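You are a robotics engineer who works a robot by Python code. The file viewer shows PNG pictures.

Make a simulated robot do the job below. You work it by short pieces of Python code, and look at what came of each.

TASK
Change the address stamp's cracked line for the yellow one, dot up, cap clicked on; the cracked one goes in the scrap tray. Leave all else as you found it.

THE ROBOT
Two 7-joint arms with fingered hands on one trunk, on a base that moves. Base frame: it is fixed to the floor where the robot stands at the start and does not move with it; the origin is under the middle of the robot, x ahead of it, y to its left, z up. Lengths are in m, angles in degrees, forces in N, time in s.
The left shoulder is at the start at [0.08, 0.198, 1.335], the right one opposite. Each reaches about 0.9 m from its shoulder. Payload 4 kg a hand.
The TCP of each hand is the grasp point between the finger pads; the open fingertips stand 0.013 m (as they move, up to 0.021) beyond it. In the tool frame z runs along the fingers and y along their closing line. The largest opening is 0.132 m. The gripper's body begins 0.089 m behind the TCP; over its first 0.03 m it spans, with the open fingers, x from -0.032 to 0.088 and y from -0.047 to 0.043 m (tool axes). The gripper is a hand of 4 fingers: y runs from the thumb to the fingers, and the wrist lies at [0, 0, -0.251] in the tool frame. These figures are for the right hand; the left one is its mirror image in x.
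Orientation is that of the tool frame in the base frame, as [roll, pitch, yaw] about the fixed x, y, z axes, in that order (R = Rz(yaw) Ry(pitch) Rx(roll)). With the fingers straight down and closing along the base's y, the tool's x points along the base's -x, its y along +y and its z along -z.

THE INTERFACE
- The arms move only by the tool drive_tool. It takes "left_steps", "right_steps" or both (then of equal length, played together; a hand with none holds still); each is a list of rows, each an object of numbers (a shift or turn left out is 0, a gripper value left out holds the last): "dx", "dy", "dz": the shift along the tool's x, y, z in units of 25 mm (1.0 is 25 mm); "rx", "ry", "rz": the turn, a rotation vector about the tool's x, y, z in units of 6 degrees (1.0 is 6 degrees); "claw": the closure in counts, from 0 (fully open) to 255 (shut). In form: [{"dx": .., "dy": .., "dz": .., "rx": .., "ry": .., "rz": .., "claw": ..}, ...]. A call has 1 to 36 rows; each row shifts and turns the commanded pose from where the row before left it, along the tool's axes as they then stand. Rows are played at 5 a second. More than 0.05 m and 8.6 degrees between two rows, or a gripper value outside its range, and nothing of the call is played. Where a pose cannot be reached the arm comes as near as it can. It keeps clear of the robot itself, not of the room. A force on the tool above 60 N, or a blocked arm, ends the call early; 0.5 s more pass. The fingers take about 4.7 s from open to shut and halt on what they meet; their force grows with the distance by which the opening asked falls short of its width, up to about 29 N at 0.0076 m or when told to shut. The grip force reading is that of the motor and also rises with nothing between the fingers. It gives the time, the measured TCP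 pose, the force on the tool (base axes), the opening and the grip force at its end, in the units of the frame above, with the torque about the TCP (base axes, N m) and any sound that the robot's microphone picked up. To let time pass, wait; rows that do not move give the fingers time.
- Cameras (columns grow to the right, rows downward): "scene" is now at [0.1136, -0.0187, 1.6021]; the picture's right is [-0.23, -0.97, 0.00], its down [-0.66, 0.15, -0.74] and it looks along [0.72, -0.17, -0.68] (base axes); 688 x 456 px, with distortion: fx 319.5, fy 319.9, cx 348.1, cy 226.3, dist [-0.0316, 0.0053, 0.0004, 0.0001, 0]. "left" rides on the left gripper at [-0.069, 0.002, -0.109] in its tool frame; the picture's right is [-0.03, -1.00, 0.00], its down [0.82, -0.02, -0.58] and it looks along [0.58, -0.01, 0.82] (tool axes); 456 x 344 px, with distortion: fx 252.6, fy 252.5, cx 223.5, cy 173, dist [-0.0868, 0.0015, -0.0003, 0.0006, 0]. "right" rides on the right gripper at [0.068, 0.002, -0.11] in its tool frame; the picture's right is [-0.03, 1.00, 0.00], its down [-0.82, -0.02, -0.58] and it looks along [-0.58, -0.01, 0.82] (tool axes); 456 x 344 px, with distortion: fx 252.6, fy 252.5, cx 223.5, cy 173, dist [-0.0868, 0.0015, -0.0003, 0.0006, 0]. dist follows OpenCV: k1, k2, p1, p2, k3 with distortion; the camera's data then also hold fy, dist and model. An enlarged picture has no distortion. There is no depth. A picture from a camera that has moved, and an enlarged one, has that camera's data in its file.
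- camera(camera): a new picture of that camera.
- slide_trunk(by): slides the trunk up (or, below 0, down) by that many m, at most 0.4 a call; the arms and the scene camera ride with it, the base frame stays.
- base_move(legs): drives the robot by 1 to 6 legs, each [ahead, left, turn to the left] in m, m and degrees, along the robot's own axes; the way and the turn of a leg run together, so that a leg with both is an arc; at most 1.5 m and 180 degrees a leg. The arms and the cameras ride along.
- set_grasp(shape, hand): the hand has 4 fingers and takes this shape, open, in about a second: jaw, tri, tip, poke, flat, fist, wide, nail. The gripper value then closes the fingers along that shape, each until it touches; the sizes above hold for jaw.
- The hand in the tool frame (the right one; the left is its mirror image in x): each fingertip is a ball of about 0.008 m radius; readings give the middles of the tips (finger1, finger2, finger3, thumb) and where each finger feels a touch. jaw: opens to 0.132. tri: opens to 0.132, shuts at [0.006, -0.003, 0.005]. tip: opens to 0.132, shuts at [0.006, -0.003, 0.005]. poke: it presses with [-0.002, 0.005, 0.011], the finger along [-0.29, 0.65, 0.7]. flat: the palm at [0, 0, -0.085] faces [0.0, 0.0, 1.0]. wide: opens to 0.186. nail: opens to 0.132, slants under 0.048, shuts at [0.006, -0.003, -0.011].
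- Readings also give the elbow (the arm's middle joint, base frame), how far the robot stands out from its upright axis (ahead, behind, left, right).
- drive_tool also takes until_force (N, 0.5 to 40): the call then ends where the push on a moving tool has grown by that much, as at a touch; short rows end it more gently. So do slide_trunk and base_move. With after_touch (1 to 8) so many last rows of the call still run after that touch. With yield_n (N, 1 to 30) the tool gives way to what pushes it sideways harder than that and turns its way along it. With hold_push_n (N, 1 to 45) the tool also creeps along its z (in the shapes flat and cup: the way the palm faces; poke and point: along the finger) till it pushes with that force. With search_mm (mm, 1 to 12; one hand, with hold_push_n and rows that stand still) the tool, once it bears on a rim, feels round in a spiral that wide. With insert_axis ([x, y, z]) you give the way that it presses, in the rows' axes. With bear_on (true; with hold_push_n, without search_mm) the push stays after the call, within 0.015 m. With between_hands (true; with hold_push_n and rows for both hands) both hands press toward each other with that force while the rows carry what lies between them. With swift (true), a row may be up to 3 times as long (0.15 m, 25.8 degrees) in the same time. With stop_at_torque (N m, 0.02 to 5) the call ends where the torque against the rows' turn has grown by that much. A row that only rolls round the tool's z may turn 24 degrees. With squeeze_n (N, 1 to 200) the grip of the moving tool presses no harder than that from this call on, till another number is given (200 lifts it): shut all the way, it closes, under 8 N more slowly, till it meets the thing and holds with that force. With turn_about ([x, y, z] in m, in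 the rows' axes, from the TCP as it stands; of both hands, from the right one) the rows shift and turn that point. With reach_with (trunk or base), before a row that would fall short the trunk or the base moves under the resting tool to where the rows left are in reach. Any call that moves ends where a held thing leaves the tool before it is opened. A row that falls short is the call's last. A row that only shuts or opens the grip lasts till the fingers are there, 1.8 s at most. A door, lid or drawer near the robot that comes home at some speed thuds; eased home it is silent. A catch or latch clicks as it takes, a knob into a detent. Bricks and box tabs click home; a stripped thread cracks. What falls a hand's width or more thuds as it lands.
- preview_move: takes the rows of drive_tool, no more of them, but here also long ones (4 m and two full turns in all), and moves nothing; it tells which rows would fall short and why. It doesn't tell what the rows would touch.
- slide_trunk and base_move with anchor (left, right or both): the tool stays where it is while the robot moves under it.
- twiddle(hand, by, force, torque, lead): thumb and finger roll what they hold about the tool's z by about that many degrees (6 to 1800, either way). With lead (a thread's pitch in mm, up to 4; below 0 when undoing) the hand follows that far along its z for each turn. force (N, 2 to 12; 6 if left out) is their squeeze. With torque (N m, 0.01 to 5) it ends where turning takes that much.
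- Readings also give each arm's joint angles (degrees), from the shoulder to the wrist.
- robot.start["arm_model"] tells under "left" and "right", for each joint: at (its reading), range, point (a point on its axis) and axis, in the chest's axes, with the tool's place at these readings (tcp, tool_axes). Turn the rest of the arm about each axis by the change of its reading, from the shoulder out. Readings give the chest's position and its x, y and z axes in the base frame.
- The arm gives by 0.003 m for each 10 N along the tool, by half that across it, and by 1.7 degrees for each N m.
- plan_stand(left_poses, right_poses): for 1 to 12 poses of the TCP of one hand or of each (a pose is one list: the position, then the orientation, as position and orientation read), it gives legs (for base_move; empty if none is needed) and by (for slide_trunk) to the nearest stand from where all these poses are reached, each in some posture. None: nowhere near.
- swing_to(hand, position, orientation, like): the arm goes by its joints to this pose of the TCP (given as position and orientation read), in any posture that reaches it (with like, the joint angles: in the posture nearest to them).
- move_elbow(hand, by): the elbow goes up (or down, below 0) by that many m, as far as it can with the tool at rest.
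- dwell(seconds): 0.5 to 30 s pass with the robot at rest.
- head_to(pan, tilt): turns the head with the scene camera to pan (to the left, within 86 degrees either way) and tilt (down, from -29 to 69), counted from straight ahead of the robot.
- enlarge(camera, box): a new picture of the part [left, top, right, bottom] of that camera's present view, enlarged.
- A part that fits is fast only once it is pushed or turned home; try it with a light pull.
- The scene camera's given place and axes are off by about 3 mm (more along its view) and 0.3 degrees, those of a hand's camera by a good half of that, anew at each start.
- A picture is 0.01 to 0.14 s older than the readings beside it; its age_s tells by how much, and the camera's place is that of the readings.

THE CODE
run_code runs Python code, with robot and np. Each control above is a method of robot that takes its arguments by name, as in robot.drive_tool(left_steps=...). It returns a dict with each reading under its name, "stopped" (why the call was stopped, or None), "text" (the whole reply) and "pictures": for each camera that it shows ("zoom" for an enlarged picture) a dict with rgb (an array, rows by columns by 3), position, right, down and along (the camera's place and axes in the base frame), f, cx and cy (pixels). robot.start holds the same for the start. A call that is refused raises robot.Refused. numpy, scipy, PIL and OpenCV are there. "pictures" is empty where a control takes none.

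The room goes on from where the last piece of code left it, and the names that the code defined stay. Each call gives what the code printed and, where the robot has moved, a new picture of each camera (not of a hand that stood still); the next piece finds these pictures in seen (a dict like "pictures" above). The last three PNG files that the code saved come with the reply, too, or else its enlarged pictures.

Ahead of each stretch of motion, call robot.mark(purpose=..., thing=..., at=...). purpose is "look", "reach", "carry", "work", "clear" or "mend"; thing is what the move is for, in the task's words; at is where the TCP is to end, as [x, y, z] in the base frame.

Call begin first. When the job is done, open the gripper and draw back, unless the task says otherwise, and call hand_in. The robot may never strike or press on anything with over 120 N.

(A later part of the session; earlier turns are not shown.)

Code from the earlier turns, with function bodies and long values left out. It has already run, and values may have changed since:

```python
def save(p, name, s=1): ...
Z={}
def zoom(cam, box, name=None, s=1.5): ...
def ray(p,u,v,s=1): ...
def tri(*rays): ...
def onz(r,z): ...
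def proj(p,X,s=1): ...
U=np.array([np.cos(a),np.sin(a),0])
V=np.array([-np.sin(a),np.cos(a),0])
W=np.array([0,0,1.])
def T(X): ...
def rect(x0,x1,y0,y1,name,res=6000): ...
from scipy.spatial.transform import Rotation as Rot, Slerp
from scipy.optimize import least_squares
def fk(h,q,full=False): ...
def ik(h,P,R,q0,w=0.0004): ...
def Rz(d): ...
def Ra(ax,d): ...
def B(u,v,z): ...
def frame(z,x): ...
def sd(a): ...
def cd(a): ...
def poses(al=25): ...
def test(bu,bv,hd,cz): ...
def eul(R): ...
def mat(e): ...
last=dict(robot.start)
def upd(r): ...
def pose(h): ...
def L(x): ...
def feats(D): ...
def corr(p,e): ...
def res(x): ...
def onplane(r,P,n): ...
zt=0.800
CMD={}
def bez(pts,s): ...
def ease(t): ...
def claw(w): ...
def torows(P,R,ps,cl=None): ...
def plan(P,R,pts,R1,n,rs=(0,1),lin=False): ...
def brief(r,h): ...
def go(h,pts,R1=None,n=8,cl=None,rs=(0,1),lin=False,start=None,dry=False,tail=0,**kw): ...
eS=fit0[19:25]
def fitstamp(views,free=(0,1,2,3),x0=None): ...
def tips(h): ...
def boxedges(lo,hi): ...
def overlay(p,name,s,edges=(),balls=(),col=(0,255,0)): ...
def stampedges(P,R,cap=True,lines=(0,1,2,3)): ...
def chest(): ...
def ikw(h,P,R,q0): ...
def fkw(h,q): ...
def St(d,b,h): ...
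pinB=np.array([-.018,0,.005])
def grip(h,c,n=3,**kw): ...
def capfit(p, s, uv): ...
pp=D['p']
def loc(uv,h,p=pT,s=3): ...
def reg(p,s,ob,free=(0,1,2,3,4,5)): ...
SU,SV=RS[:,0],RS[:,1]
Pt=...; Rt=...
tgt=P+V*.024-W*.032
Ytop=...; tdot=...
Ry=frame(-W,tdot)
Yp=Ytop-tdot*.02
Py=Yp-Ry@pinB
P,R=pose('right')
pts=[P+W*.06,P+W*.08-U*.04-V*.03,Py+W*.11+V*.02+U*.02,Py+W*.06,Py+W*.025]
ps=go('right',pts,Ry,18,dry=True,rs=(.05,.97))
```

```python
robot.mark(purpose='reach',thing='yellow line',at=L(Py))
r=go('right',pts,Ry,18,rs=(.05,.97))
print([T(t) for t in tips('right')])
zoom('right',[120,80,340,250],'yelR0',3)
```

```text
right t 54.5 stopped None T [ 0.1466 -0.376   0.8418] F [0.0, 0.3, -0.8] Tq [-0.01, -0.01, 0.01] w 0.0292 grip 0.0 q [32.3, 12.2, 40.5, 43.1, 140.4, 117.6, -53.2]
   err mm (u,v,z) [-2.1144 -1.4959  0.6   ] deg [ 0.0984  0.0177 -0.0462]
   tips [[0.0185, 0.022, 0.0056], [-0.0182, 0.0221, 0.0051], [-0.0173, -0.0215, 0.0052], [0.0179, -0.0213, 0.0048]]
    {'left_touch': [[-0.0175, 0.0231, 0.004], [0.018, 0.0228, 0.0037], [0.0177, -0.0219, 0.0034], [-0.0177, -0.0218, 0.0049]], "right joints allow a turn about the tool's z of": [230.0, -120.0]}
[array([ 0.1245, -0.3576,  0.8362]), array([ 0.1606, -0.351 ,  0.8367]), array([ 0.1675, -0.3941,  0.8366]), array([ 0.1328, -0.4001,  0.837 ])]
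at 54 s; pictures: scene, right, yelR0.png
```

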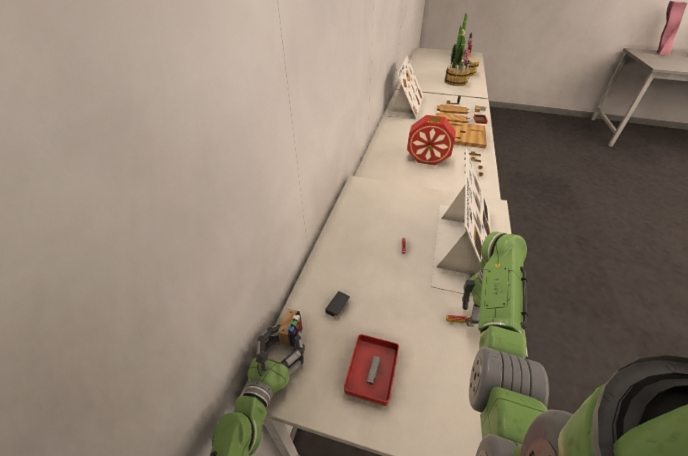

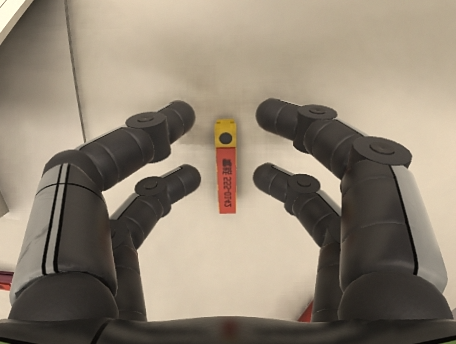

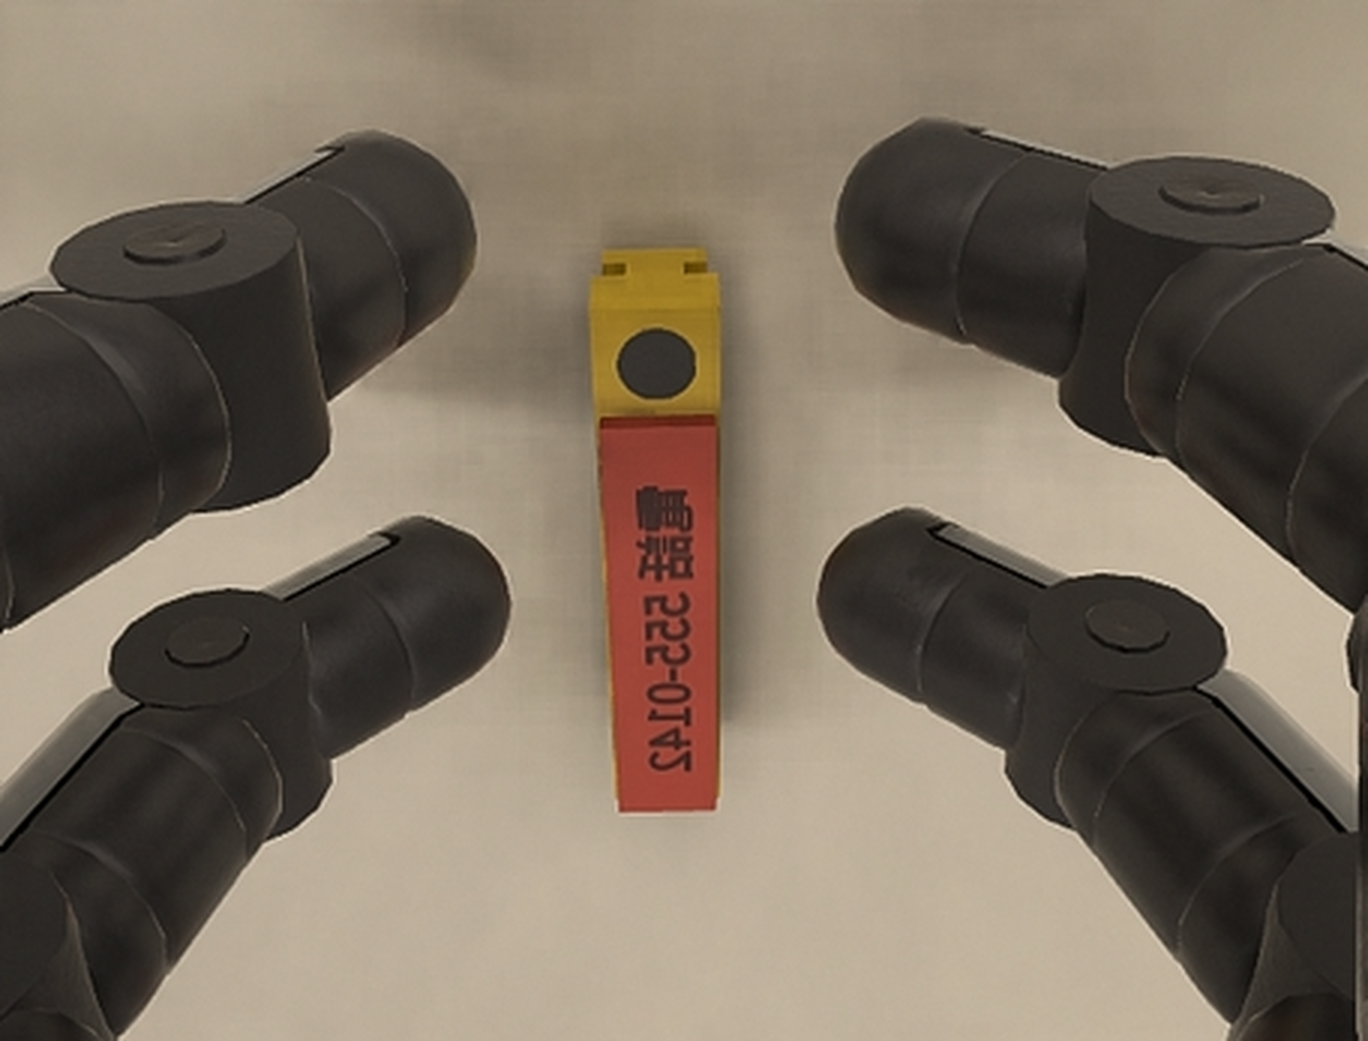

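```python
def toolcam(p,h='right',e=None):
    q=dict(p)
    if h=='right': pos=np.array([.068,.0024,-.1093]); al=np.array([-.5765,-.0145,.817]); rt=np.array([-.025,.9997,0])
    else: pos=np.array([-.069,.0025,-.1095]); al=np.array([.5765,-.0145,.817]); rt=np.array([-.025,-.9997,0])
    al/=np.linalg.norm(al); rt=rt-al*(rt@al); rt/=np.linalg.norm(rt)
    q.update(position=pos,along=al,right=rt,down=np.cross(al,rt))
    return corr(q,eT if e is None else e)
cal=[(Z['capR0'],.0536,[(1088,223),(1029,459),(317,473),(249,242)]),(Z['yelR0'],.0218,[(938,221),(903,594),(424,602),(374,232)]),(Z['pullR0'],.0192,[(928,187),(887,603),(431,617),(376,201)])]
def f(e): return np.concatenate([(proj(toolcam(p,e=e),np.array([[.018,y,.005],[-.018,y,.005],[-.018,-y,.005],[.018,-y,.005]]),3)-np.array(uv)).ravel()/3 for p,y,uv in cal]+[e/np.array([1.5,1.5,2,.2,.2,.2])])
s=least_squares(f,np.zeros(6)); eT=s.x; print(eT,np.round(s.fun,1))
LF=dict(rtl=(-44.6,5.92,60.3),rtr=(-44.6,-5.92,60.3),rbl=(-44.6,5.92,6.7),rbr=(-44.6,-5.92,6.7),dot=(-42,0,66.5),ftl=(-27.4,5.6,72.6),ftr=(-27.4,-5.6,72.6),btl=(-42,6.5,72.6),btr=(-42,-6.5,72.6),bbl=(-33.8,6.5,72.6),bbr=(-33.8,-6.5,72.6))
Rl0=np.array([[0,0,1],[0,-1,0],[1,0,0.]]); Lc=np.array([-38,0,52.6])
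def fitline(p,s,ob,w=0.0):
    X=(np.array([LF[n] for n in ob])-Lc)/1000
    def mk(x): return x[:3]/1000,Rot.from_rotvec(np.radians(x[3:])).as_matrix()@Rl0
    s_=least_squares(lambda x:np.r_[(proj(toolcam(p),mk(x)[0]+X@mk(x)[1].T,s)-np.array(list(ob.values()))).ravel(),w*x[3:5]],np.r_[-18,0,5,0,0,0.])
    print('line grip point in tool',s_.x,'rms',np.sqrt(np.mean(s_.fun**2)).round(2)); return mk(s_.x)
ob=dict(rtl=(600,428),rtr=(717,425),rbl=(620,812),rbr=(716,809),dot=(656,363),ftl=(603,251),ftr=(706,248),bbl=(591,276),bbr=(718,272))
fitline(Z['yelR0'],3,ob); pl,rl=fitline(Z['yelR0'],3,ob,20)
```

```text
[-1.7481  1.8553  4.0584  0.0054 -0.0936 -0.047 ] [ 0.6  1.   0.7 -0.3 -2.  -0.4 -1.8  1.2 -2.   0.7 -1.4 -0.3  1.4  0.1  1.7  1.3 -0.6 -0.1  2.4 -0.1 -0.9 -1.8  0.8 -0.6 -1.2  1.2  2.   0.  -0.5 -0.2]
line grip point in tool [-20.5533  -0.2068  33.9445   0.2204  -0.8701  -0.1467] rms 0.73
line grip point in tool [-20.0562  -0.1993  33.0326   0.0046  -0.0376  -0.1855] rms 1.1
at 54 s; pictures: none, as the robot has not moved
```

```python
P,R=pose('right'); tgt=P+R@np.array([-.002,-.0002,.0262])
r=go('right',[tgt+W*.018,tgt],None,7,cl=claw(.021),until_force=2)
print([T(t) for t in tips('right')])
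zoom('right',[120,80,340,250],'yelR1',3)
zoom('scene',[438,296,490,336],'yelS1',2)
```

```text
right t 56.7 stopped None T [ 0.1494 -0.3746  0.8164] F [0.5, -0.2, 0.3] Tq [-0.02, 0.0, 0.03] w 0.0218 grip 0.0 q [32.0, 13.4, 36.3, 42.5, 143.2, 112.6, -50.2]
   err mm (u,v,z) [0.7209 1.176  0.8003] deg [-0.0985 -0.0175 -0.2   ]
   tips [[0.0178, 0.0185, 0.0054], [-0.0178, 0.0183, 0.005], [-0.0182, -0.0186, 0.0049], [0.0182, -0.0184, 0.0049]]
    {'left_touch': [[-0.0177, 0.0228, 0.0039], [0.0181, 0.0232, 0.0037], [0.0176, -0.0219, 0.0041], [-0.0183, -0.0223, 0.0042]], "right joints allow a turn about the tool's z of": [220.0, -130.0]}
[array([ 0.1286, -0.3595,  0.811 ]), array([ 0.1637, -0.3535,  0.8114]), array([ 0.1705, -0.3898,  0.8115]), array([ 0.1346, -0.3959,  0.8115])]
at 57 s; pictures: scene, right, yelR1.png, yelS1.png
```

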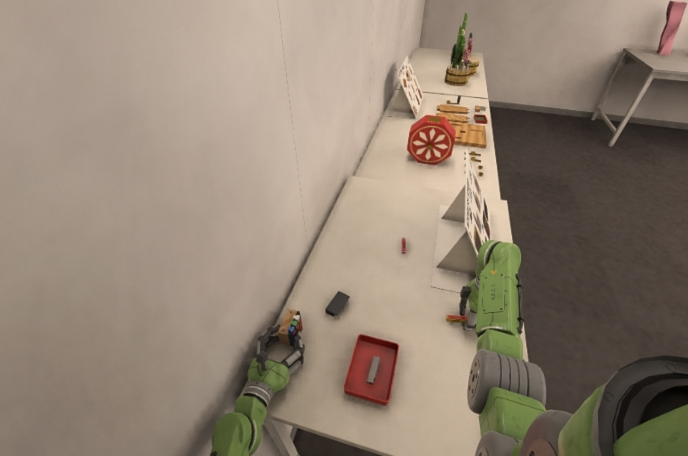

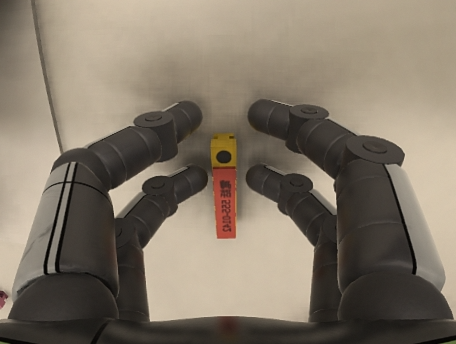

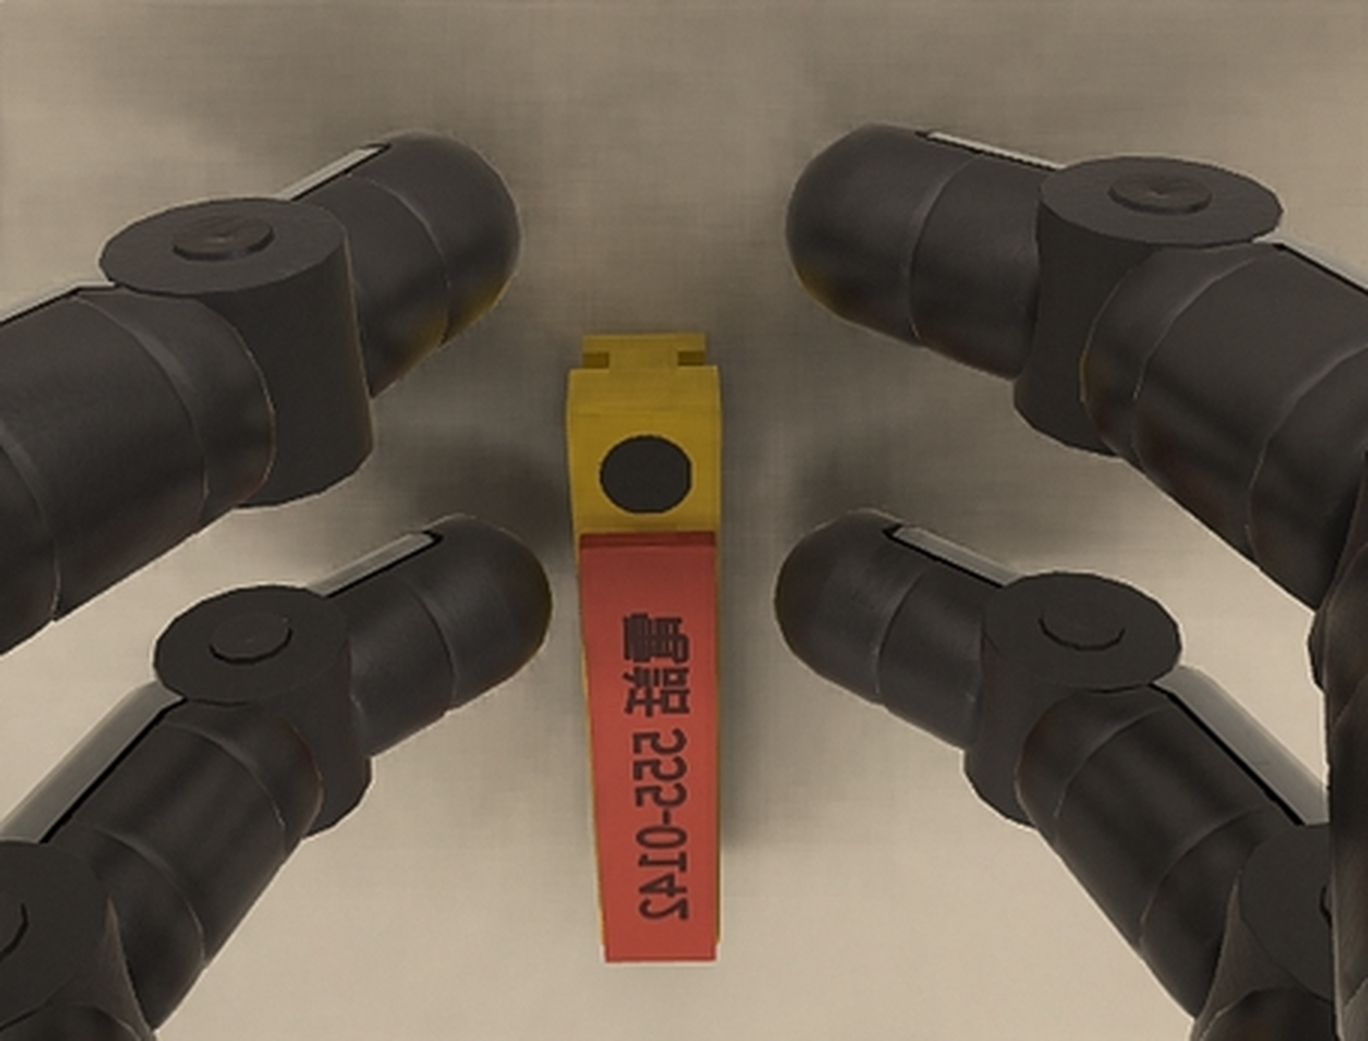

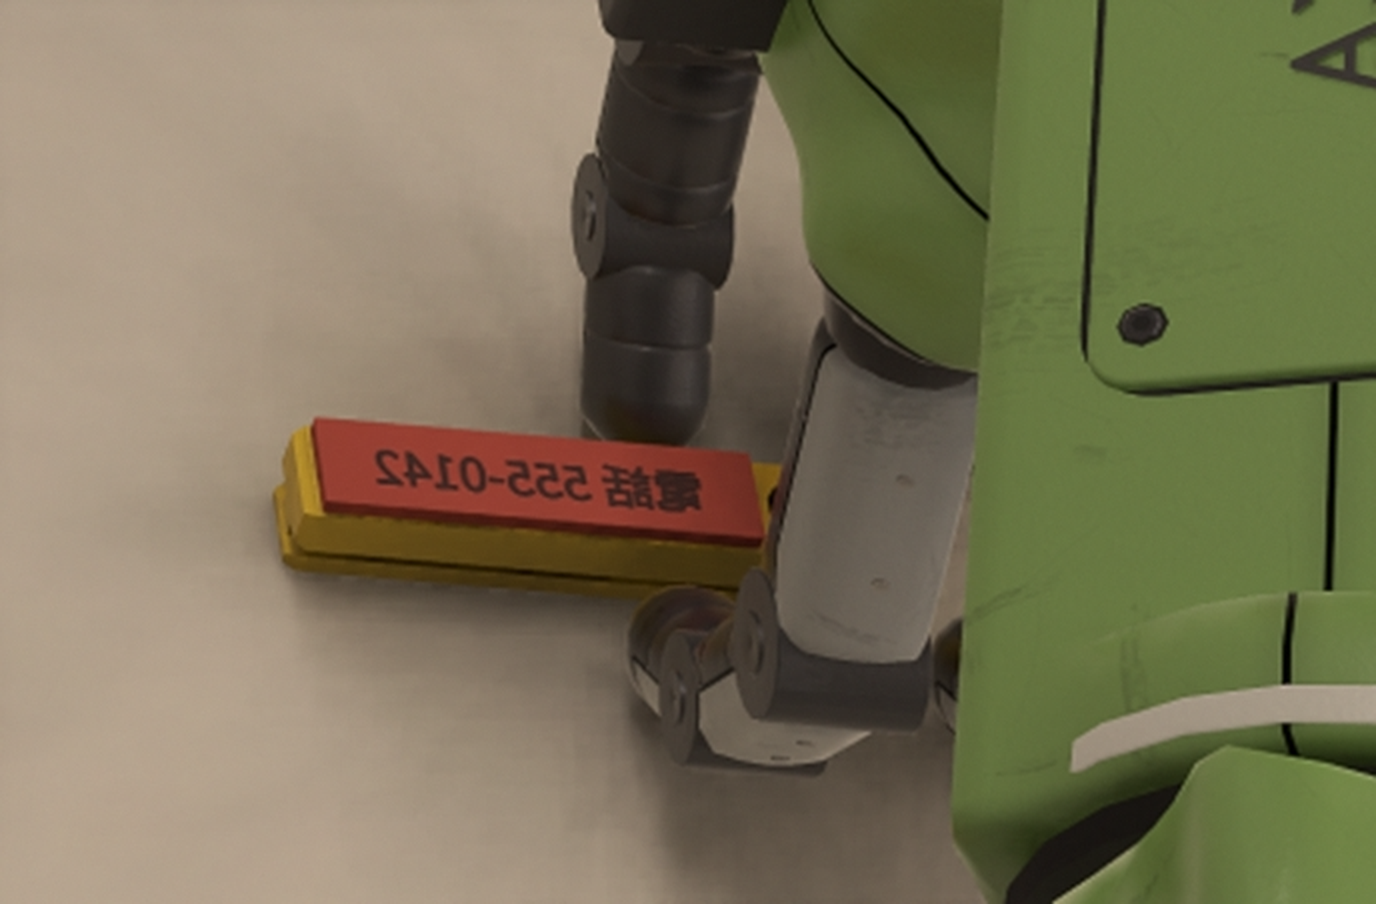

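```python
ob=dict(rtl=(580,549),rtr=(716,546),rbl=(606,962),rbr=(716,960),dot=(646,474),ftl=(583,336),ftr=(704,333),bbl=(570,369),bbr=(718,365))
fitline(Z['yelR1'],3,ob); pl,rl=fitline(Z['yelR1'],3,ob,20)
```

```text
line grip point in tool [-17.834   -1.2109   8.0239   0.2817  -0.5943  -0.1268] rms 0.65
line grip point in tool [-17.4494  -1.1983   7.4289   0.0082  -0.0403  -0.1749] rms 0.97
at 57 s; pictures: none, as the robot has not moved
```

```python
P,R=pose('right'); tgt=P+R@np.array([0,-.0011,.0011])
ps=plan(P,R,[tgt],R,2); ps+=[ps[-1]]*2
r=upd(robot.drive_tool(right_steps=torows(P,R,ps,[claw(.016),None,255,None]),squeeze_n=28)); CMD['right']=ps[-1]; brief(r,'right')
zoom('right',[120,80,340,250],'yelR2',3)
zoom('scene',[438,296,490,336],'yelS2',2)
```

```text
right t 59.0 stopped None T [ 0.1496 -0.3762  0.8161] F [-0.6, -0.2, -0.3] Tq [-0.01, -0.01, 0.01] w 0.0013 grip 2.8 q [32.0, 13.8, 35.9, 42.3, 143.4, 112.2, -50.0]
   err mm (u,v,z) [ 0.0881 -0.4536  0.8   ] deg [ 0.  -0.   0.2]
   tips [[0.0177, 0.0058, 0.0048], [-0.0176, 0.0123, 0.0048], [-0.0174, -0.0121, 0.0046], [0.0178, -0.0072, 0.0052]]
    {'left_mean force': [-0.24, 0.29, -0.15], 'left_touch': [[-0.0178, 0.0223, 0.0039], [0.0179, 0.0231, 0.0043], [0.018, -0.0217, 0.0044], [-0.0186, -0.0221, 0.0046]], 'right_mean force': [0.25, -0.09, 0.28], 'right_touch': [None, [-0.0186, 0.0072, 0.0048], [-0.0182, -0.0064, 0.0054], None], "right joints allow a turn about the tool's z of": [220.0, -130.0]}
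at 59 s; pictures: scene, right, yelR2.png, yelS2.png
```

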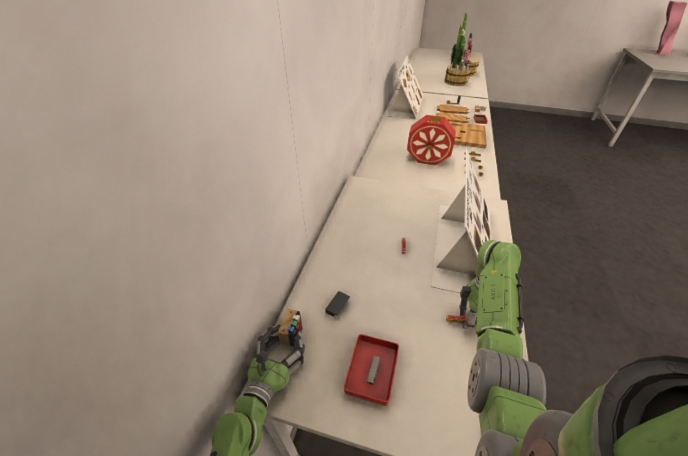

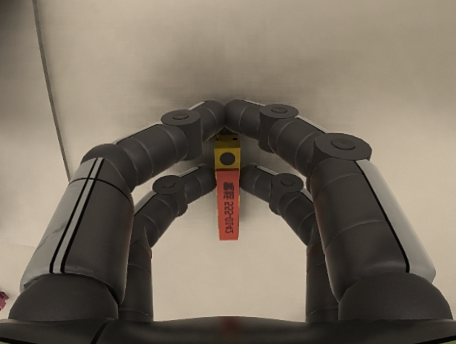

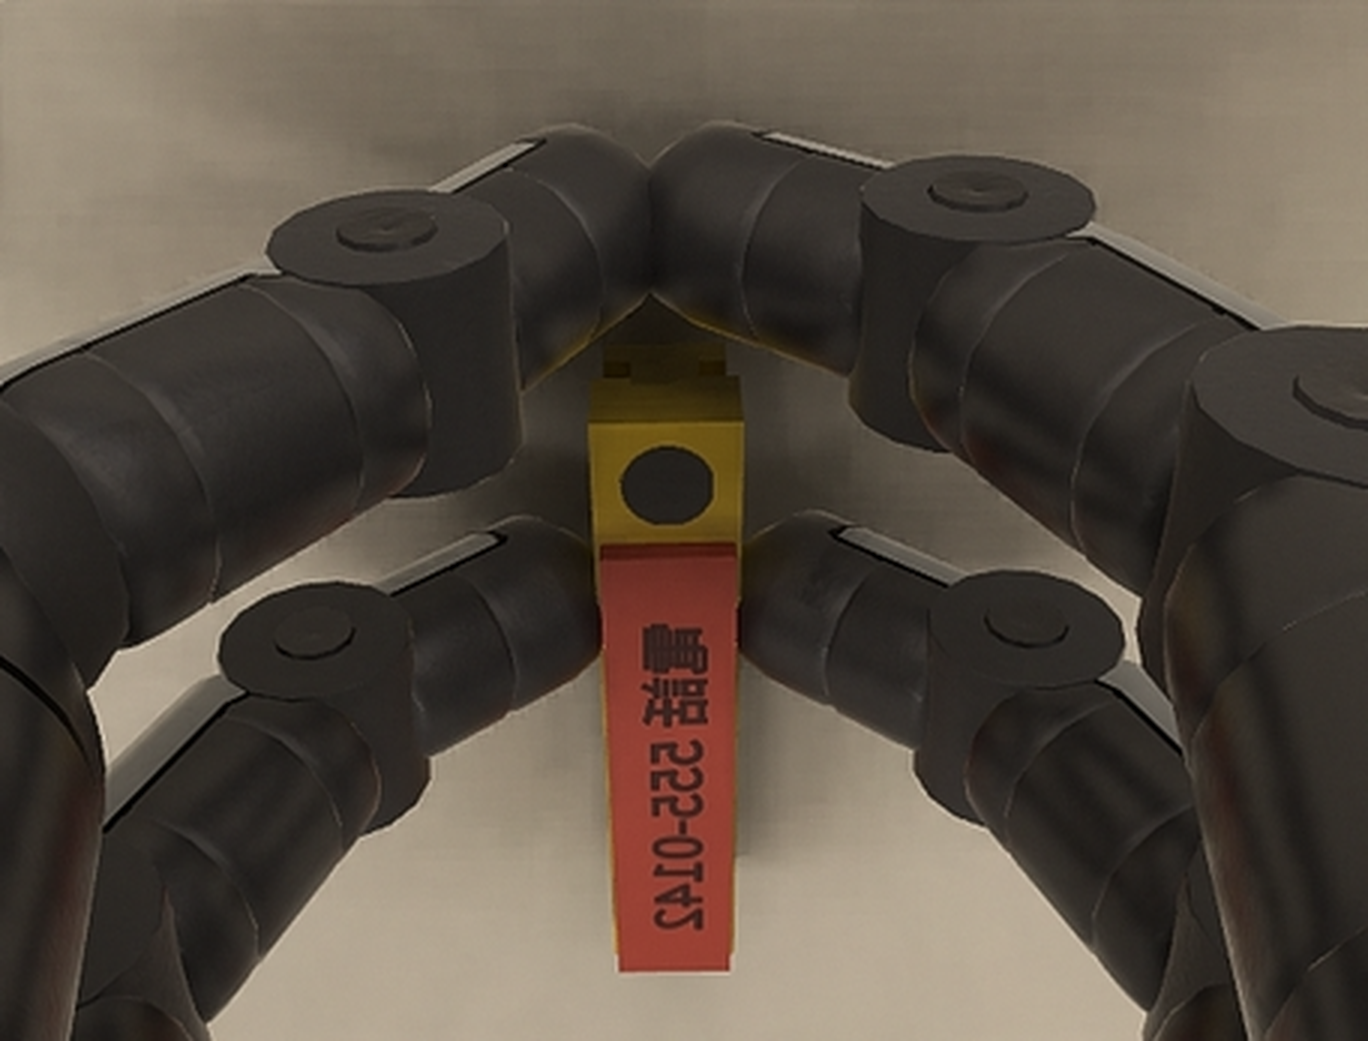

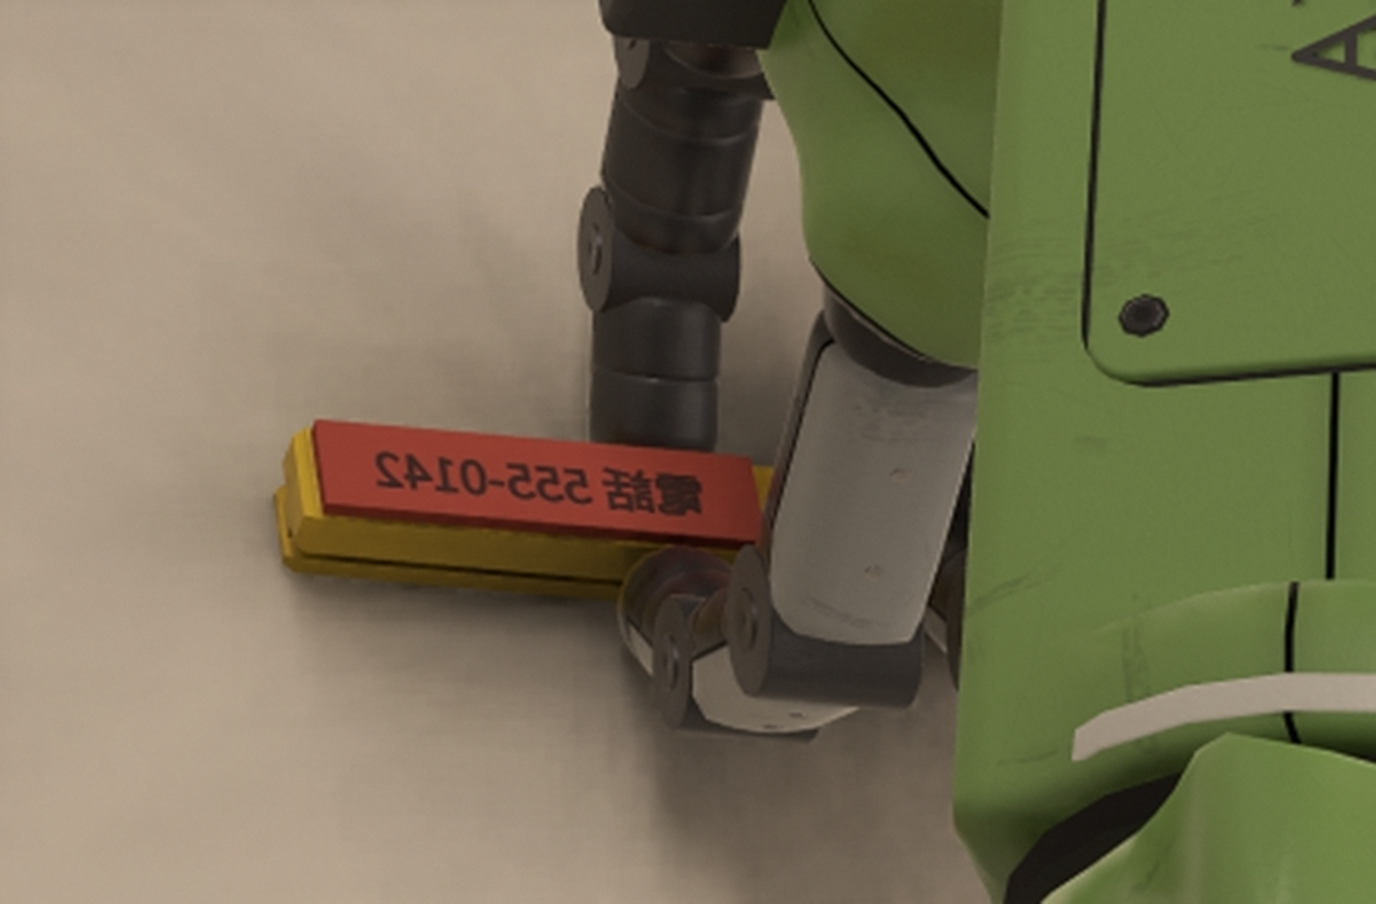

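```python
ob=dict(rtl=(601,560),rtr=(737,557),rbl=(619,972),rbr=(730,970),dot=(667,485),btl=(587,424),btr=(744,421),bbl=(591,380),bbr=(738,376))
pl,rl=fitline(Z['yelR2'],3,ob,20)
Ri=frame(SU,W); Pi=St(38,-1.5*pp,57.5+46.8+20)-Ri@pl
qa=np.array(last['right_joint angles'])
qb,e=ikw('right',Pi,Ri,[0,-5,35,50,100,-75,30]); print(qb,e,T(Pi))
qb2,e=ikw('right',Pi-W*.045,Ri,qb); print(qb2,e)
P,R=pose('right')
q1,e=ikw('right',P+W*.13+U*.02+V*.02,R,qa)
q2,e=ikw('right',Pi+W*.10-U*.03,Ri,qb)
qm=(q1+q2)/2; qm[0]=-8; qm[1]-=22; qm[2]+=15; qm[3]+=10
def jpath(qs,n):
    out=[];p0,r0,_=fkw('right',qs[0]); dP=P-p0; dR=Rot.from_matrix(R@r0.T).as_rotvec()
    ss=np.linspace(0,1,400); F=[fkw('right',bez(qs,s_)) for s_ in ss]
    c=np.r_[0,np.cumsum([np.hypot(np.degrees(Rot.from_matrix(a[1].T@b[1]).magnitude())/8,np.linalg.norm(a[0]-b[0])/.035) for a,b in zip(F,F[1:])])]
    v=np.minimum(1,np.minimum(np.arange(1,n+1)/4.5,np.arange(n,0,-1)/6.)); tt=np.cumsum(v)/v.sum()
    for t in tt:
        s_=np.interp(t*c[-1],c,ss); p,r_,pts=fkw('right',bez(qs,s_))
        out.append((p+dP*(1-s_),Rot.from_rotvec(dR*(1-s_)).as_matrix()@r_,bez(qs,s_)))
    return out
J=jpath([qa,q1,qm,q2,qb],34)
rows=torows(P,R,[(a,b) for a,b,_ in J])
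for (p,r_,q),w in zip(J,rows): print(T(p),T(p+r_@np.array([.088,0,-.1])),T(p+r_@np.array([-.065,0,.016])),np.round(q),round(6*np.linalg.norm([w['rx'],w['ry'],w['rz']]),1))
print(robot.preview_move(right_steps=rows)['text'])
```

```text
line grip point in tool [-18.0178   0.5235   6.5004   0.0089  -0.0333   0.1554] rms 1.11
[  4.2319  -1.4413  29.4511  50.4671 117.4584 -79.5833  10.0979] 0.0003027033047813755 [ 0.5947 -0.2323  0.9431]
[  4.2371   5.5472  21.5777  42.4395 121.5494 -80.8854   1.0077] 0.0002455258962402201
[ 0.1505 -0.3761  0.8253] [ 0.0645 -0.392   0.9258] [ 0.2143 -0.3643  0.8089] [ 32.  13.  38.  42. 142. 114. -51.] 0.4
[ 0.1522 -0.3783  0.8413] [ 0.0692 -0.3939  0.9443] [ 0.2153 -0.3657  0.823 ] [ 31.  11.  42.  42. 140. 115. -52.] 2.1
[ 0.1536 -0.3857  0.8576] [ 0.0774 -0.3988  0.9661] [ 0.2151 -0.372   0.835 ] [ 29.   8.  47.  43. 137. 114. -52.] 4.9
[ 0.1544 -0.3989  0.8729] [ 0.088  -0.4063  0.9881] [ 0.2131 -0.3843  0.8441] [ 27.   5.  50.  44. 135. 110. -50.] 7.2
[ 0.1559 -0.4158  0.8883] [ 0.0998 -0.4147  1.0091] [ 0.211  -0.4012  0.8531] [ 24.   2.  53.  45. 133. 104. -48.] 8.1
[ 0.1592 -0.4334  0.9042] [ 0.1123 -0.4226  1.0284] [ 0.2106 -0.4199  0.8635] [ 22.   0.  55.  46. 131.  97. -45.] 8.0
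[ 0.165  -0.4509  0.9214] [ 0.1257 -0.4295  1.0468] [ 0.2128 -0.4392  0.876 ] [ 20.  -2.  56.  47. 130.  90. -43.] 7.8
[ 0.1736 -0.4676  0.9397] [ 0.1402 -0.4352  1.0645] [ 0.218  -0.4582  0.8905] [ 18.  -4.  57.  49. 128.  83. -40.] 7.6
[ 0.1851 -0.4829  0.959 ] [ 0.1557 -0.4396  1.0815] [ 0.2264 -0.4762  0.9068] [ 17.  -5.  58.  50. 127.  76. -37.] 7.4
[ 0.1994 -0.4963  0.9788] [ 0.1722 -0.4425  1.0976] [ 0.238  -0.4924  0.9243] [ 15.  -6.  58.  51. 126.  69. -34.] 7.3
[ 0.2163 -0.5074  0.9989] [ 0.1896 -0.4438  1.1129] [ 0.2528 -0.5065  0.9427] [ 14.  -8.  58.  52. 125.  62. -31.] 7.2
[ 0.2357 -0.5159  1.0187] [ 0.2077 -0.4436  1.1271] [ 0.2704 -0.518   0.9615] [ 13.  -9.  58.  52. 124.  54. -28.] 7.0
[ 0.2572 -0.5216  1.0379] [ 0.2265 -0.4418  1.1401] [ 0.2906 -0.5264  0.9801] [ 12. -10.  58.  53. 124.  47. -25.] 7.0
[ 0.2806 -0.5243  1.0561] [ 0.2457 -0.4385  1.1518] [ 0.3131 -0.5317  0.998 ] [ 11. -10.  58.  54. 123.  40. -23.] 6.9
[ 0.3055 -0.524   1.0729] [ 0.2652 -0.4336  1.162 ] [ 0.3374 -0.5335  1.0148] [ 10. -11.  57.  55. 122.  33. -20.] 6.8
[ 0.3315 -0.5206  1.0879] [ 0.2849 -0.4272  1.1707] [ 0.3632 -0.5318  1.03  ] [  9. -12.  57.  56. 121.  26. -17.] 6.8
[ 0.3582 -0.5141  1.1008] [ 0.3046 -0.4195  1.1778] [ 0.39   -0.5266  1.0432] [  8. -12.  56.  56. 121.  18. -14.] 6.7
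[ 0.3853 -0.5045  1.1113] [ 0.3242 -0.4104  1.183 ] [ 0.4172 -0.5179  1.054 ] [  7. -12.  56.  57. 120.  11. -11.] 6.7
[ 0.4123 -0.4921  1.1191] [ 0.3434 -0.4001  1.1863] [ 0.4444 -0.5059  1.062 ] [  7. -13.  55.  57. 120.   4.  -9.] 6.7
[ 0.4387 -0.477   1.1239] [ 0.3621 -0.3886  1.1877] [ 0.471  -0.4907  1.0669] [  6. -13.  54.  58. 119.  -3.  -6.] 6.6
[ 0.4641 -0.4595  1.1256] [ 0.3802 -0.3762  1.187 ] [ 0.4965 -0.4727  1.0685] [  6. -13.  53.  58. 119. -11.  -3.] 6.6
[ 0.4881 -0.4399  1.124 ] [ 0.3974 -0.363   1.1841] [ 0.5203 -0.4522  1.0667] [  5. -13.  52.  58. 118. -18.  -1.] 6.6
[ 0.5102 -0.4185  1.119 ] [ 0.4135 -0.3491  1.179 ] [ 0.542  -0.4296  1.0612] [  5. -13.  50.  59. 118. -25.   2.] 6.6
[ 0.53   -0.3957  1.1107] [ 0.4285 -0.3348  1.1717] [ 0.5611 -0.4054  1.0523] [  5. -12.  49.  59. 117. -33.   4.] 6.5
[ 0.5473 -0.372   1.0991] [ 0.442  -0.3201  1.1621] [ 0.5773 -0.3802  1.0398] [  5. -12.  47.  59. 117. -40.   7.] 6.5
[ 0.5616 -0.3478  1.0842] [ 0.4541 -0.3054  1.1503] [ 0.5901 -0.3544  1.024 ] [  5. -11.  46.  59. 116. -47.   9.] 6.4
[ 0.573  -0.3236  1.0663] [ 0.4644 -0.2908  1.1362] [ 0.5995 -0.3285  1.0051] [  5. -11.  44.  58. 116. -54.  11.] 6.3
[ 0.5813 -0.2999  1.0455] [ 0.4731 -0.2765  1.1197] [ 0.6055 -0.3032  0.9832] [  5.  -9.  41.  58. 116. -61.  13.] 6.2
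[ 0.5866 -0.277   1.0218] [ 0.48   -0.2628  1.1005] [ 0.6082 -0.2789  0.9585] [  5.  -8.  39.  57. 116. -68.  14.] 6.0
[ 0.589  -0.2591  0.9996] [ 0.4847 -0.252   1.0821] [ 0.6085 -0.26    0.9355] [  5.  -7.  37.  56. 116. -73.  15.] 4.7
[ 0.5902 -0.246   0.9796] [ 0.4879 -0.244   1.0649] [ 0.608  -0.2462  0.9151] [  5.  -5.  34.  54. 116. -77.  14.] 3.4
[ 0.5915 -0.2376  0.9627] [ 0.4906 -0.2387  1.0496] [ 0.6081 -0.2373  0.8978] [  5.  -4.  32.  53. 117. -79.  13.] 2.1
[ 0.5933 -0.2335  0.9499] [ 0.4931 -0.2358  1.0377] [ 0.6094 -0.2331  0.8849] [  4.  -2.  30.  51. 117. -80.  11.] 0.9
[ 0.5947 -0.2324  0.9432] [ 0.4948 -0.2348  1.0312] [ 0.6107 -0.232   0.8782] [  4.  -1.  29.  50. 117. -80.  10.] 0.2
every row is in reach
right fingertips at the last pose, as now bent (base frame): [[0.952, -0.039, 0.959], [0.956, -0.045, 0.923], [0.94, -0.026, 0.923], [0.943, -0.03, 0.959]]
at 59 s; pictures: scene
```

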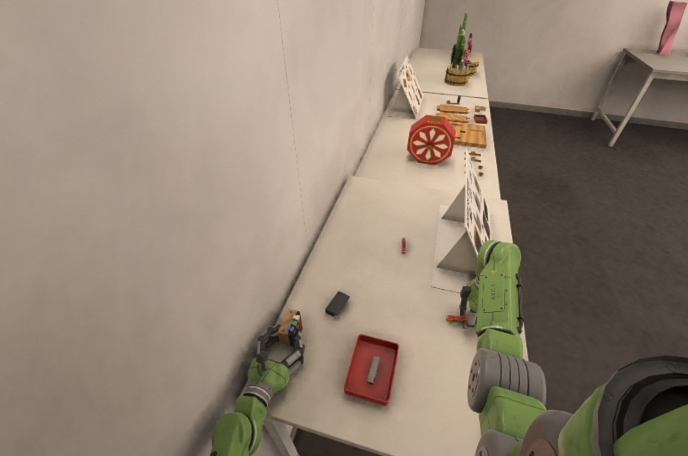

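```python
HP=np.array([[x,y,z] for x in (-.03,.03) for y,z in ((-.02,.013),(.02,.013),(-.068,-.04),(.068,-.04),(-.047,-.12),(.047,-.12))]+[[.088,-.015,-.09],[.088,.015,-.09],[.088,0,-.13],[-.066,0,.017]])
def clear(p,r_):
    X=np.array([T(x) for x in p+HP@r_.T]); w=T(p-r_[:,2]*.251)
    def dbox(X,lo,hi): return np.linalg.norm(np.maximum(0,np.maximum(np.array(lo)-X,X-np.array(hi))),axis=-1).min()
    card=((.07,-.9,.8),(.275,-.47,1.07)); lh=((.545,-.19,.8),(.69,.3,.945))
    return np.round([min(dbox(X,*card),dbox(w,*card)-.065),min(dbox(X,*lh),dbox(w,*lh)-.065),.69-X[:,0].max(),X[:,2].min()],3)
q1,e=ikw('right',P+W*.07+V*.015,R,qa)
q1b,e=ikw('right',P+W*.09+U*.10+V*.22,R,qa)
q2,e=ikw('right',Pi+W*.08-U*.03,Ri,qb)
qm=(q1b+q2)/2; qm[0]=-2; qm[1]=-35; qm[2]=55; qm[3]=80; qm[5]=5
J=jpath([qa,q1,q1b,qm,q2,qb],35)
rows=torows(P,R,[(a,b) for a,b,_ in J])
for (p,r_,q),w in zip(J,rows): print(T(p),clear(p,r_),np.round(q),round(6*np.linalg.norm([w['rx'],w['ry'],w['rz']]),1))
print(robot.preview_move(right_steps=rows)['text'])
```

```text
[ 0.1502 -0.3736  0.8243] [0.024 0.372 0.475 0.807] [ 32.  12.  38.  43. 142. 114. -51.] 0.2
[ 0.1562 -0.3633  0.8363] [0.034 0.362 0.469 0.818] [ 31.   8.  42.  45. 140. 118. -53.] 0.8
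[ 0.166  -0.3471  0.8453] [0.052 0.347 0.461 0.824] [ 28.   1.  47.  51. 136. 119. -53.] 3.4
[ 0.1702 -0.3382  0.8528] [0.064 0.326 0.459 0.825] [ 25.  -7.  52.  56. 133. 116. -51.] 7.3
[ 0.1687 -0.3417  0.8625] [0.066 0.303 0.452 0.828] [ 22. -12.  54.  61. 130. 109. -48.] 8.6
[ 0.167  -0.3518  0.8747] [0.062 0.287 0.445 0.834] [ 20. -16.  55.  64. 129. 102. -45.] 8.1
[ 0.1672 -0.3649  0.889 ] [0.057 0.275 0.438 0.844] [ 18. -19.  56.  66. 127.  95. -42.] 7.7
[ 0.1701 -0.3792  0.905 ] [0.05  0.265 0.431 0.856] [ 17. -21.  56.  67. 126.  88. -39.] 7.4
[ 0.176  -0.3935  0.9221] [0.045 0.257 0.423 0.87 ] [ 15. -22.  56.  69. 125.  81. -36.] 7.2
[ 0.1848 -0.4073  0.9401] [0.033 0.25  0.414 0.885] [ 14. -23.  56.  70. 124.  74. -34.] 7.0
[ 0.1964 -0.4198  0.9583] [0.022 0.243 0.404 0.902] [ 13. -24.  56.  70. 124.  66. -31.] 6.9
[ 0.2108 -0.4307  0.9766] [0.013 0.237 0.393 0.919] [ 12. -25.  56.  71. 123.  59. -28.] 6.7
[ 0.2276 -0.4398  0.9945] [0.006 0.232 0.381 0.936] [ 11. -25.  55.  71. 122.  52. -26.] 6.6
[ 0.2467 -0.4467  1.0116] [0.001 0.226 0.364 0.952] [ 10. -25.  55.  71. 122.  45. -23.] 6.5
[ 0.2678 -0.4512  1.0277] [0.    0.221 0.345 0.968] [ 10. -25.  54.  72. 121.  38. -21.] 6.5
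[ 0.2905 -0.4534  1.0424] [0.002 0.216 0.325 0.983] [  9. -25.  54.  72. 120.  31. -18.] 6.4
[ 0.3144 -0.453   1.0555] [0.009 0.212 0.304 0.996] [  8. -25.  53.  71. 120.  24. -16.] 6.4
[ 0.3393 -0.4501  1.0668] [0.039 0.207 0.283 1.007] [  8. -25.  52.  71. 120.  17. -14.] 6.4
[ 0.3648 -0.4447  1.076 ] [0.047 0.202 0.263 1.017] [  7. -24.  51.  71. 119.  10. -11.] 6.3
[ 0.3904 -0.4369  1.0829] [0.057 0.198 0.243 1.024] [  7. -23.  51.  70. 119.   3.  -9.] 6.3
[ 0.4158 -0.4268  1.0874] [0.076 0.193 0.224 1.026] [  7. -23.  50.  70. 118.  -4.  -6.] 6.3
[ 0.4407 -0.4146  1.0893] [0.099 0.188 0.206 1.027] [  6. -22.  49.  69. 118. -11.  -4.] 6.3
[ 0.4646 -0.4004  1.0886] [0.123 0.173 0.19  1.025] [  6. -21.  48.  69. 118. -18.  -2.] 6.3
[ 0.4871 -0.3845  1.0853] [0.148 0.158 0.172 1.022] [  6. -20.  47.  68. 117. -25.   1.] 6.3
[ 0.508  -0.3672  1.0792] [0.172 0.142 0.152 1.018] [  6. -19.  45.  67. 117. -32.   3.] 6.3
[ 0.5269 -0.3488  1.0705] [0.191 0.126 0.134 1.01 ] [  5. -17.  44.  66. 117. -39.   5.] 6.3
[ 0.5435 -0.3295  1.0591] [0.194 0.104 0.118 0.997] [  5. -16.  43.  64. 116. -46.   7.] 6.3
[ 0.5576 -0.3098  1.0452] [0.191 0.081 0.106 0.983] [  5. -14.  41.  63. 116. -53.   9.] 6.2
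[ 0.5691 -0.2901  1.0288] [0.187 0.057 0.096 0.965] [  5. -12.  39.  61. 116. -60.  11.] 6.2
[ 0.5779 -0.2708  1.0098] [0.183 0.034 0.09  0.945] [  5. -10.  38.  59. 116. -67.  13.] 6.1
[ 0.5834 -0.2555  0.9916] [0.179 0.015 0.086 0.927] [  5.  -8.  36.  57. 116. -73.  13.] 4.9
[ 0.587  -0.2442  0.9751] [0.176 0.    0.084 0.91 ] [  5.  -6.  34.  55. 116. -77.  13.] 3.7
[ 0.59   -0.2368  0.9605] [0.175 0.    0.082 0.895] [  5.  -4.  32.  53. 117. -79.  13.] 2.4
[ 0.5928 -0.2333  0.9492] [0.176 0.    0.08  0.883] [  5.  -2.  30.  51. 117. -80.  11.] 1.0
[ 0.5947 -0.2324  0.9432] [0.177 0.    0.078 0.877] [  4.  -1.  29.  50. 117. -80.  10.] 0.2
every row is in reach
right fingertips at the last pose, as now bent (base frame): [[0.952, -0.039, 0.959], [0.956, -0.045, 0.923], [0.94, -0.026, 0.923], [0.943, -0.03, 0.959]]
at 59 s; pictures: scene
```

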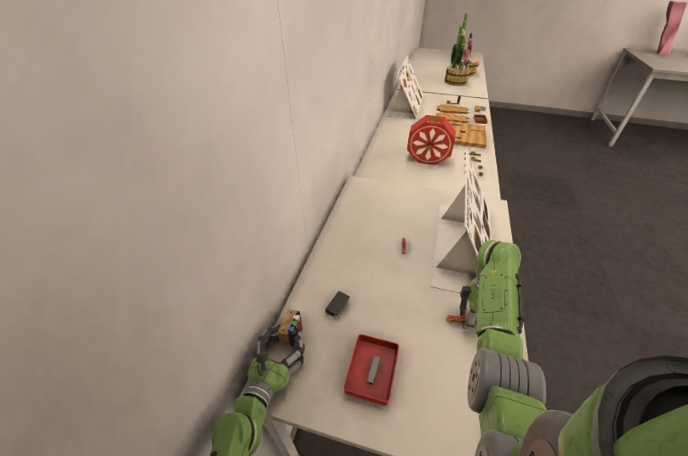

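```python
def mkpath(n=34):
    global P,R,qa
    P,R=pose('right'); qa=np.array(last['right_joint angles'])
    q1,e=ikw('right',P+W*.05+V*.04+U*.02,R,qa)
    q1b,e=ikw('right',P+W*.06+U*.13+V*.24,R,qa)
    q2,e=ikw('right',Pi+W*.07-U*.03,Ri,qb)
    qm=(q1b+q2)/2; qm[0]=-14; qm[1]=-52; qm[2]=60; qm[3]=88; qm[5]=10
    J=jpath([qa,q1,q1b,qm,q2,qb],n); rows=torows(P,R,[(a,b) for a,b,_ in J])
    for (p,r_,q),w in zip(J,rows): print(T(p),clear(p,r_),np.round(q),round(6*np.linalg.norm([w['rx'],w['ry'],w['rz']]),1))
    return J,rows
robot.mark(purpose='carry',thing='yellow line',at=L(Pi))
P,R=pose('right')
r=go('right',[P+W*.012,P+W*.022+V*.003],None,4)
zoom('right',[120,80,340,250],'yelR3',3)
J,rows=mkpath()
print(robot.preview_move(right_steps=rows)['text'])
```

```text
right t 60.0 stopped None T [ 0.1492 -0.3716  0.8375] F [1.1, -0.4, 0.0] Tq [0.01, 0.02, 0.0] w 0.0034 grip 2.9 q [32.1, 11.3, 40.1, 44.0, 140.8, 116.9, -52.7]
   err mm (u,v,z) [-0.479   1.5717 -0.6   ] deg [-0.1161  0.0807  0.0001]
   tips [[0.0172, 0.0061, 0.0054], [-0.0176, 0.0123, 0.0048], [-0.0174, -0.0121, 0.0046], [0.0178, -0.0072, 0.0052]]
    {'left_touch': [[-0.0184, 0.0232, 0.0039], [0.0181, 0.0226, 0.0042], [0.0185, -0.0214, 0.0048], [-0.0174, -0.0215, 0.0052]], 'right_touch': [None, [-0.0175, 0.0072, 0.0051], [-0.0178, -0.0065, 0.0049], None], "right joints allow a turn about the tool's z of": [230.0, -120.0]}
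[ 0.1527 -0.3659  0.8427] [0.032 0.366 0.472 0.825] [ 32.   9.  42.  45. 140. 119. -53.] 0.2
[ 0.1626 -0.3535  0.8486] [0.044 0.352 0.463 0.831] [ 30.   5.  45.  48. 138. 121. -54.] 0.5
[ 0.178  -0.3354  0.8523] [0.063 0.331 0.448 0.833] [ 28.  -1.  49.  52. 135. 123. -53.] 1.9
[ 0.1927 -0.3168  0.8545] [0.083 0.311 0.435 0.83 ] [ 23.  -9.  53.  59. 132. 121. -51.] 5.5
[ 0.1988 -0.3105  0.8591] [0.095 0.282 0.427 0.828] [ 19. -16.  55.  64. 130. 115. -47.] 8.4
[ 0.2007 -0.3154  0.8675] [0.096 0.262 0.416 0.83 ] [ 16. -21.  56.  68. 128. 108. -44.] 8.5
[ 0.2031 -0.3256  0.8789] [0.093 0.248 0.407 0.836] [ 13. -24.  57.  70. 127. 100. -40.] 8.0
[ 0.2075 -0.3381  0.8924] [0.089 0.237 0.399 0.846] [ 11. -26.  57.  72. 126.  93. -37.] 7.6
[ 0.2145 -0.3512  0.9074] [0.085 0.229 0.39  0.857] [ 10. -28.  57.  74. 125.  85. -34.] 7.3
[ 0.224  -0.3641  0.9234] [0.075 0.223 0.381 0.871] [  8. -30.  57.  75. 124.  78. -32.] 7.1
[ 0.2361 -0.3759  0.9399] [0.064 0.217 0.371 0.885] [  7. -31.  57.  75. 123.  71. -29.] 6.9
[ 0.2506 -0.3863  0.9566] [0.055 0.212 0.36  0.901] [  6. -31.  56.  76. 123.  64. -26.] 6.8
[ 0.2673 -0.3949  0.9732] [0.049 0.207 0.345 0.916] [  5. -32.  56.  76. 122.  56. -24.] 6.7
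[ 0.2859 -0.4014  0.9893] [0.045 0.202 0.328 0.932] [  4. -32.  56.  76. 121.  49. -21.] 6.6
[ 0.3062 -0.4057  1.0047] [0.049 0.198 0.309 0.946] [  3. -32.  55.  76. 121.  42. -19.] 6.5
[ 0.3279 -0.4077  1.0189] [0.05  0.193 0.29  0.96 ] [  3. -32.  54.  76. 120.  35. -17.] 6.5
[ 0.3506 -0.4072  1.0319] [0.063 0.189 0.271 0.973] [  2. -32.  54.  76. 120.  28. -14.] 6.4
[ 0.3741 -0.4044  1.0432] [0.084 0.185 0.252 0.984] [  2. -31.  53.  76. 120.  21. -12.] 6.4
[ 0.3981 -0.3991  1.0527] [0.096 0.181 0.233 0.994] [  2. -30.  52.  75. 119.  13. -10.] 6.4
[ 0.4222 -0.3915  1.0602] [0.107 0.171 0.215 1.001] [  1. -30.  51.  74. 119.   6.  -7.] 6.4
[ 0.446  -0.3817  1.0654] [0.123 0.158 0.198 1.006] [  1. -29.  50.  74. 118.  -1.  -5.] 6.4
[ 0.4691 -0.37    1.0681] [0.143 0.146 0.182 1.008] [  1. -28.  49.  73. 118.  -9.  -3.] 6.4
[ 0.4913 -0.3564  1.0682] [0.165 0.133 0.166 1.007] [  1. -26.  48.  72. 118. -16.  -1.] 6.5
[ 0.5121 -0.3414  1.0656] [0.188 0.121 0.146 1.005] [  1. -25.  47.  70. 117. -24.   2.] 6.5
[ 0.5311 -0.3252  1.06  ] [0.211 0.108 0.128 1.   ] [  2. -23.  46.  69. 117. -32.   4.] 6.5
[ 0.5479 -0.3083  1.0515] [0.227 0.09  0.113 0.99 ] [  2. -21.  44.  67. 117. -39.   6.] 6.6
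[ 0.5621 -0.2911  1.04  ] [0.22  0.071 0.1   0.978] [  2. -19.  43.  66. 117. -47.   8.] 6.6
[ 0.5735 -0.2743  1.0254] [0.212 0.052 0.091 0.962] [  3. -16.  41.  63. 116. -55.  10.] 6.7
[ 0.5817 -0.2585  1.0078] [0.201 0.033 0.085 0.944] [  3. -13.  38.  61. 116. -64.  12.] 6.6
[ 0.586  -0.2469  0.9905] [0.192 0.015 0.083 0.926] [  4. -10.  36.  58. 116. -70.  13.] 5.5
[ 0.5883 -0.2392  0.9744] [0.184 0.    0.083 0.909] [  4.  -7.  34.  56. 117. -75.  13.] 4.2
[ 0.5902 -0.2348  0.9602] [0.178 0.    0.082 0.894] [  5.  -4.  32.  53. 117. -79.  13.] 2.7
[ 0.5927 -0.2329  0.9491] [0.176 0.    0.08  0.883] [  5.  -2.  30.  51. 117. -80.  11.] 1.2
[ 0.5947 -0.2323  0.9432] [0.177 0.    0.078 0.877] [  4.  -1.  29.  50. 117. -80.  10.] 0.2
every row is in reach
right fingertips at the last pose, as now bent (base frame): [[0.953, -0.041, 0.961], [0.957, -0.046, 0.925], [0.941, -0.027, 0.925], [0.944, -0.031, 0.961]]
at 60 s; pictures: scene, right, yelR3.png
```

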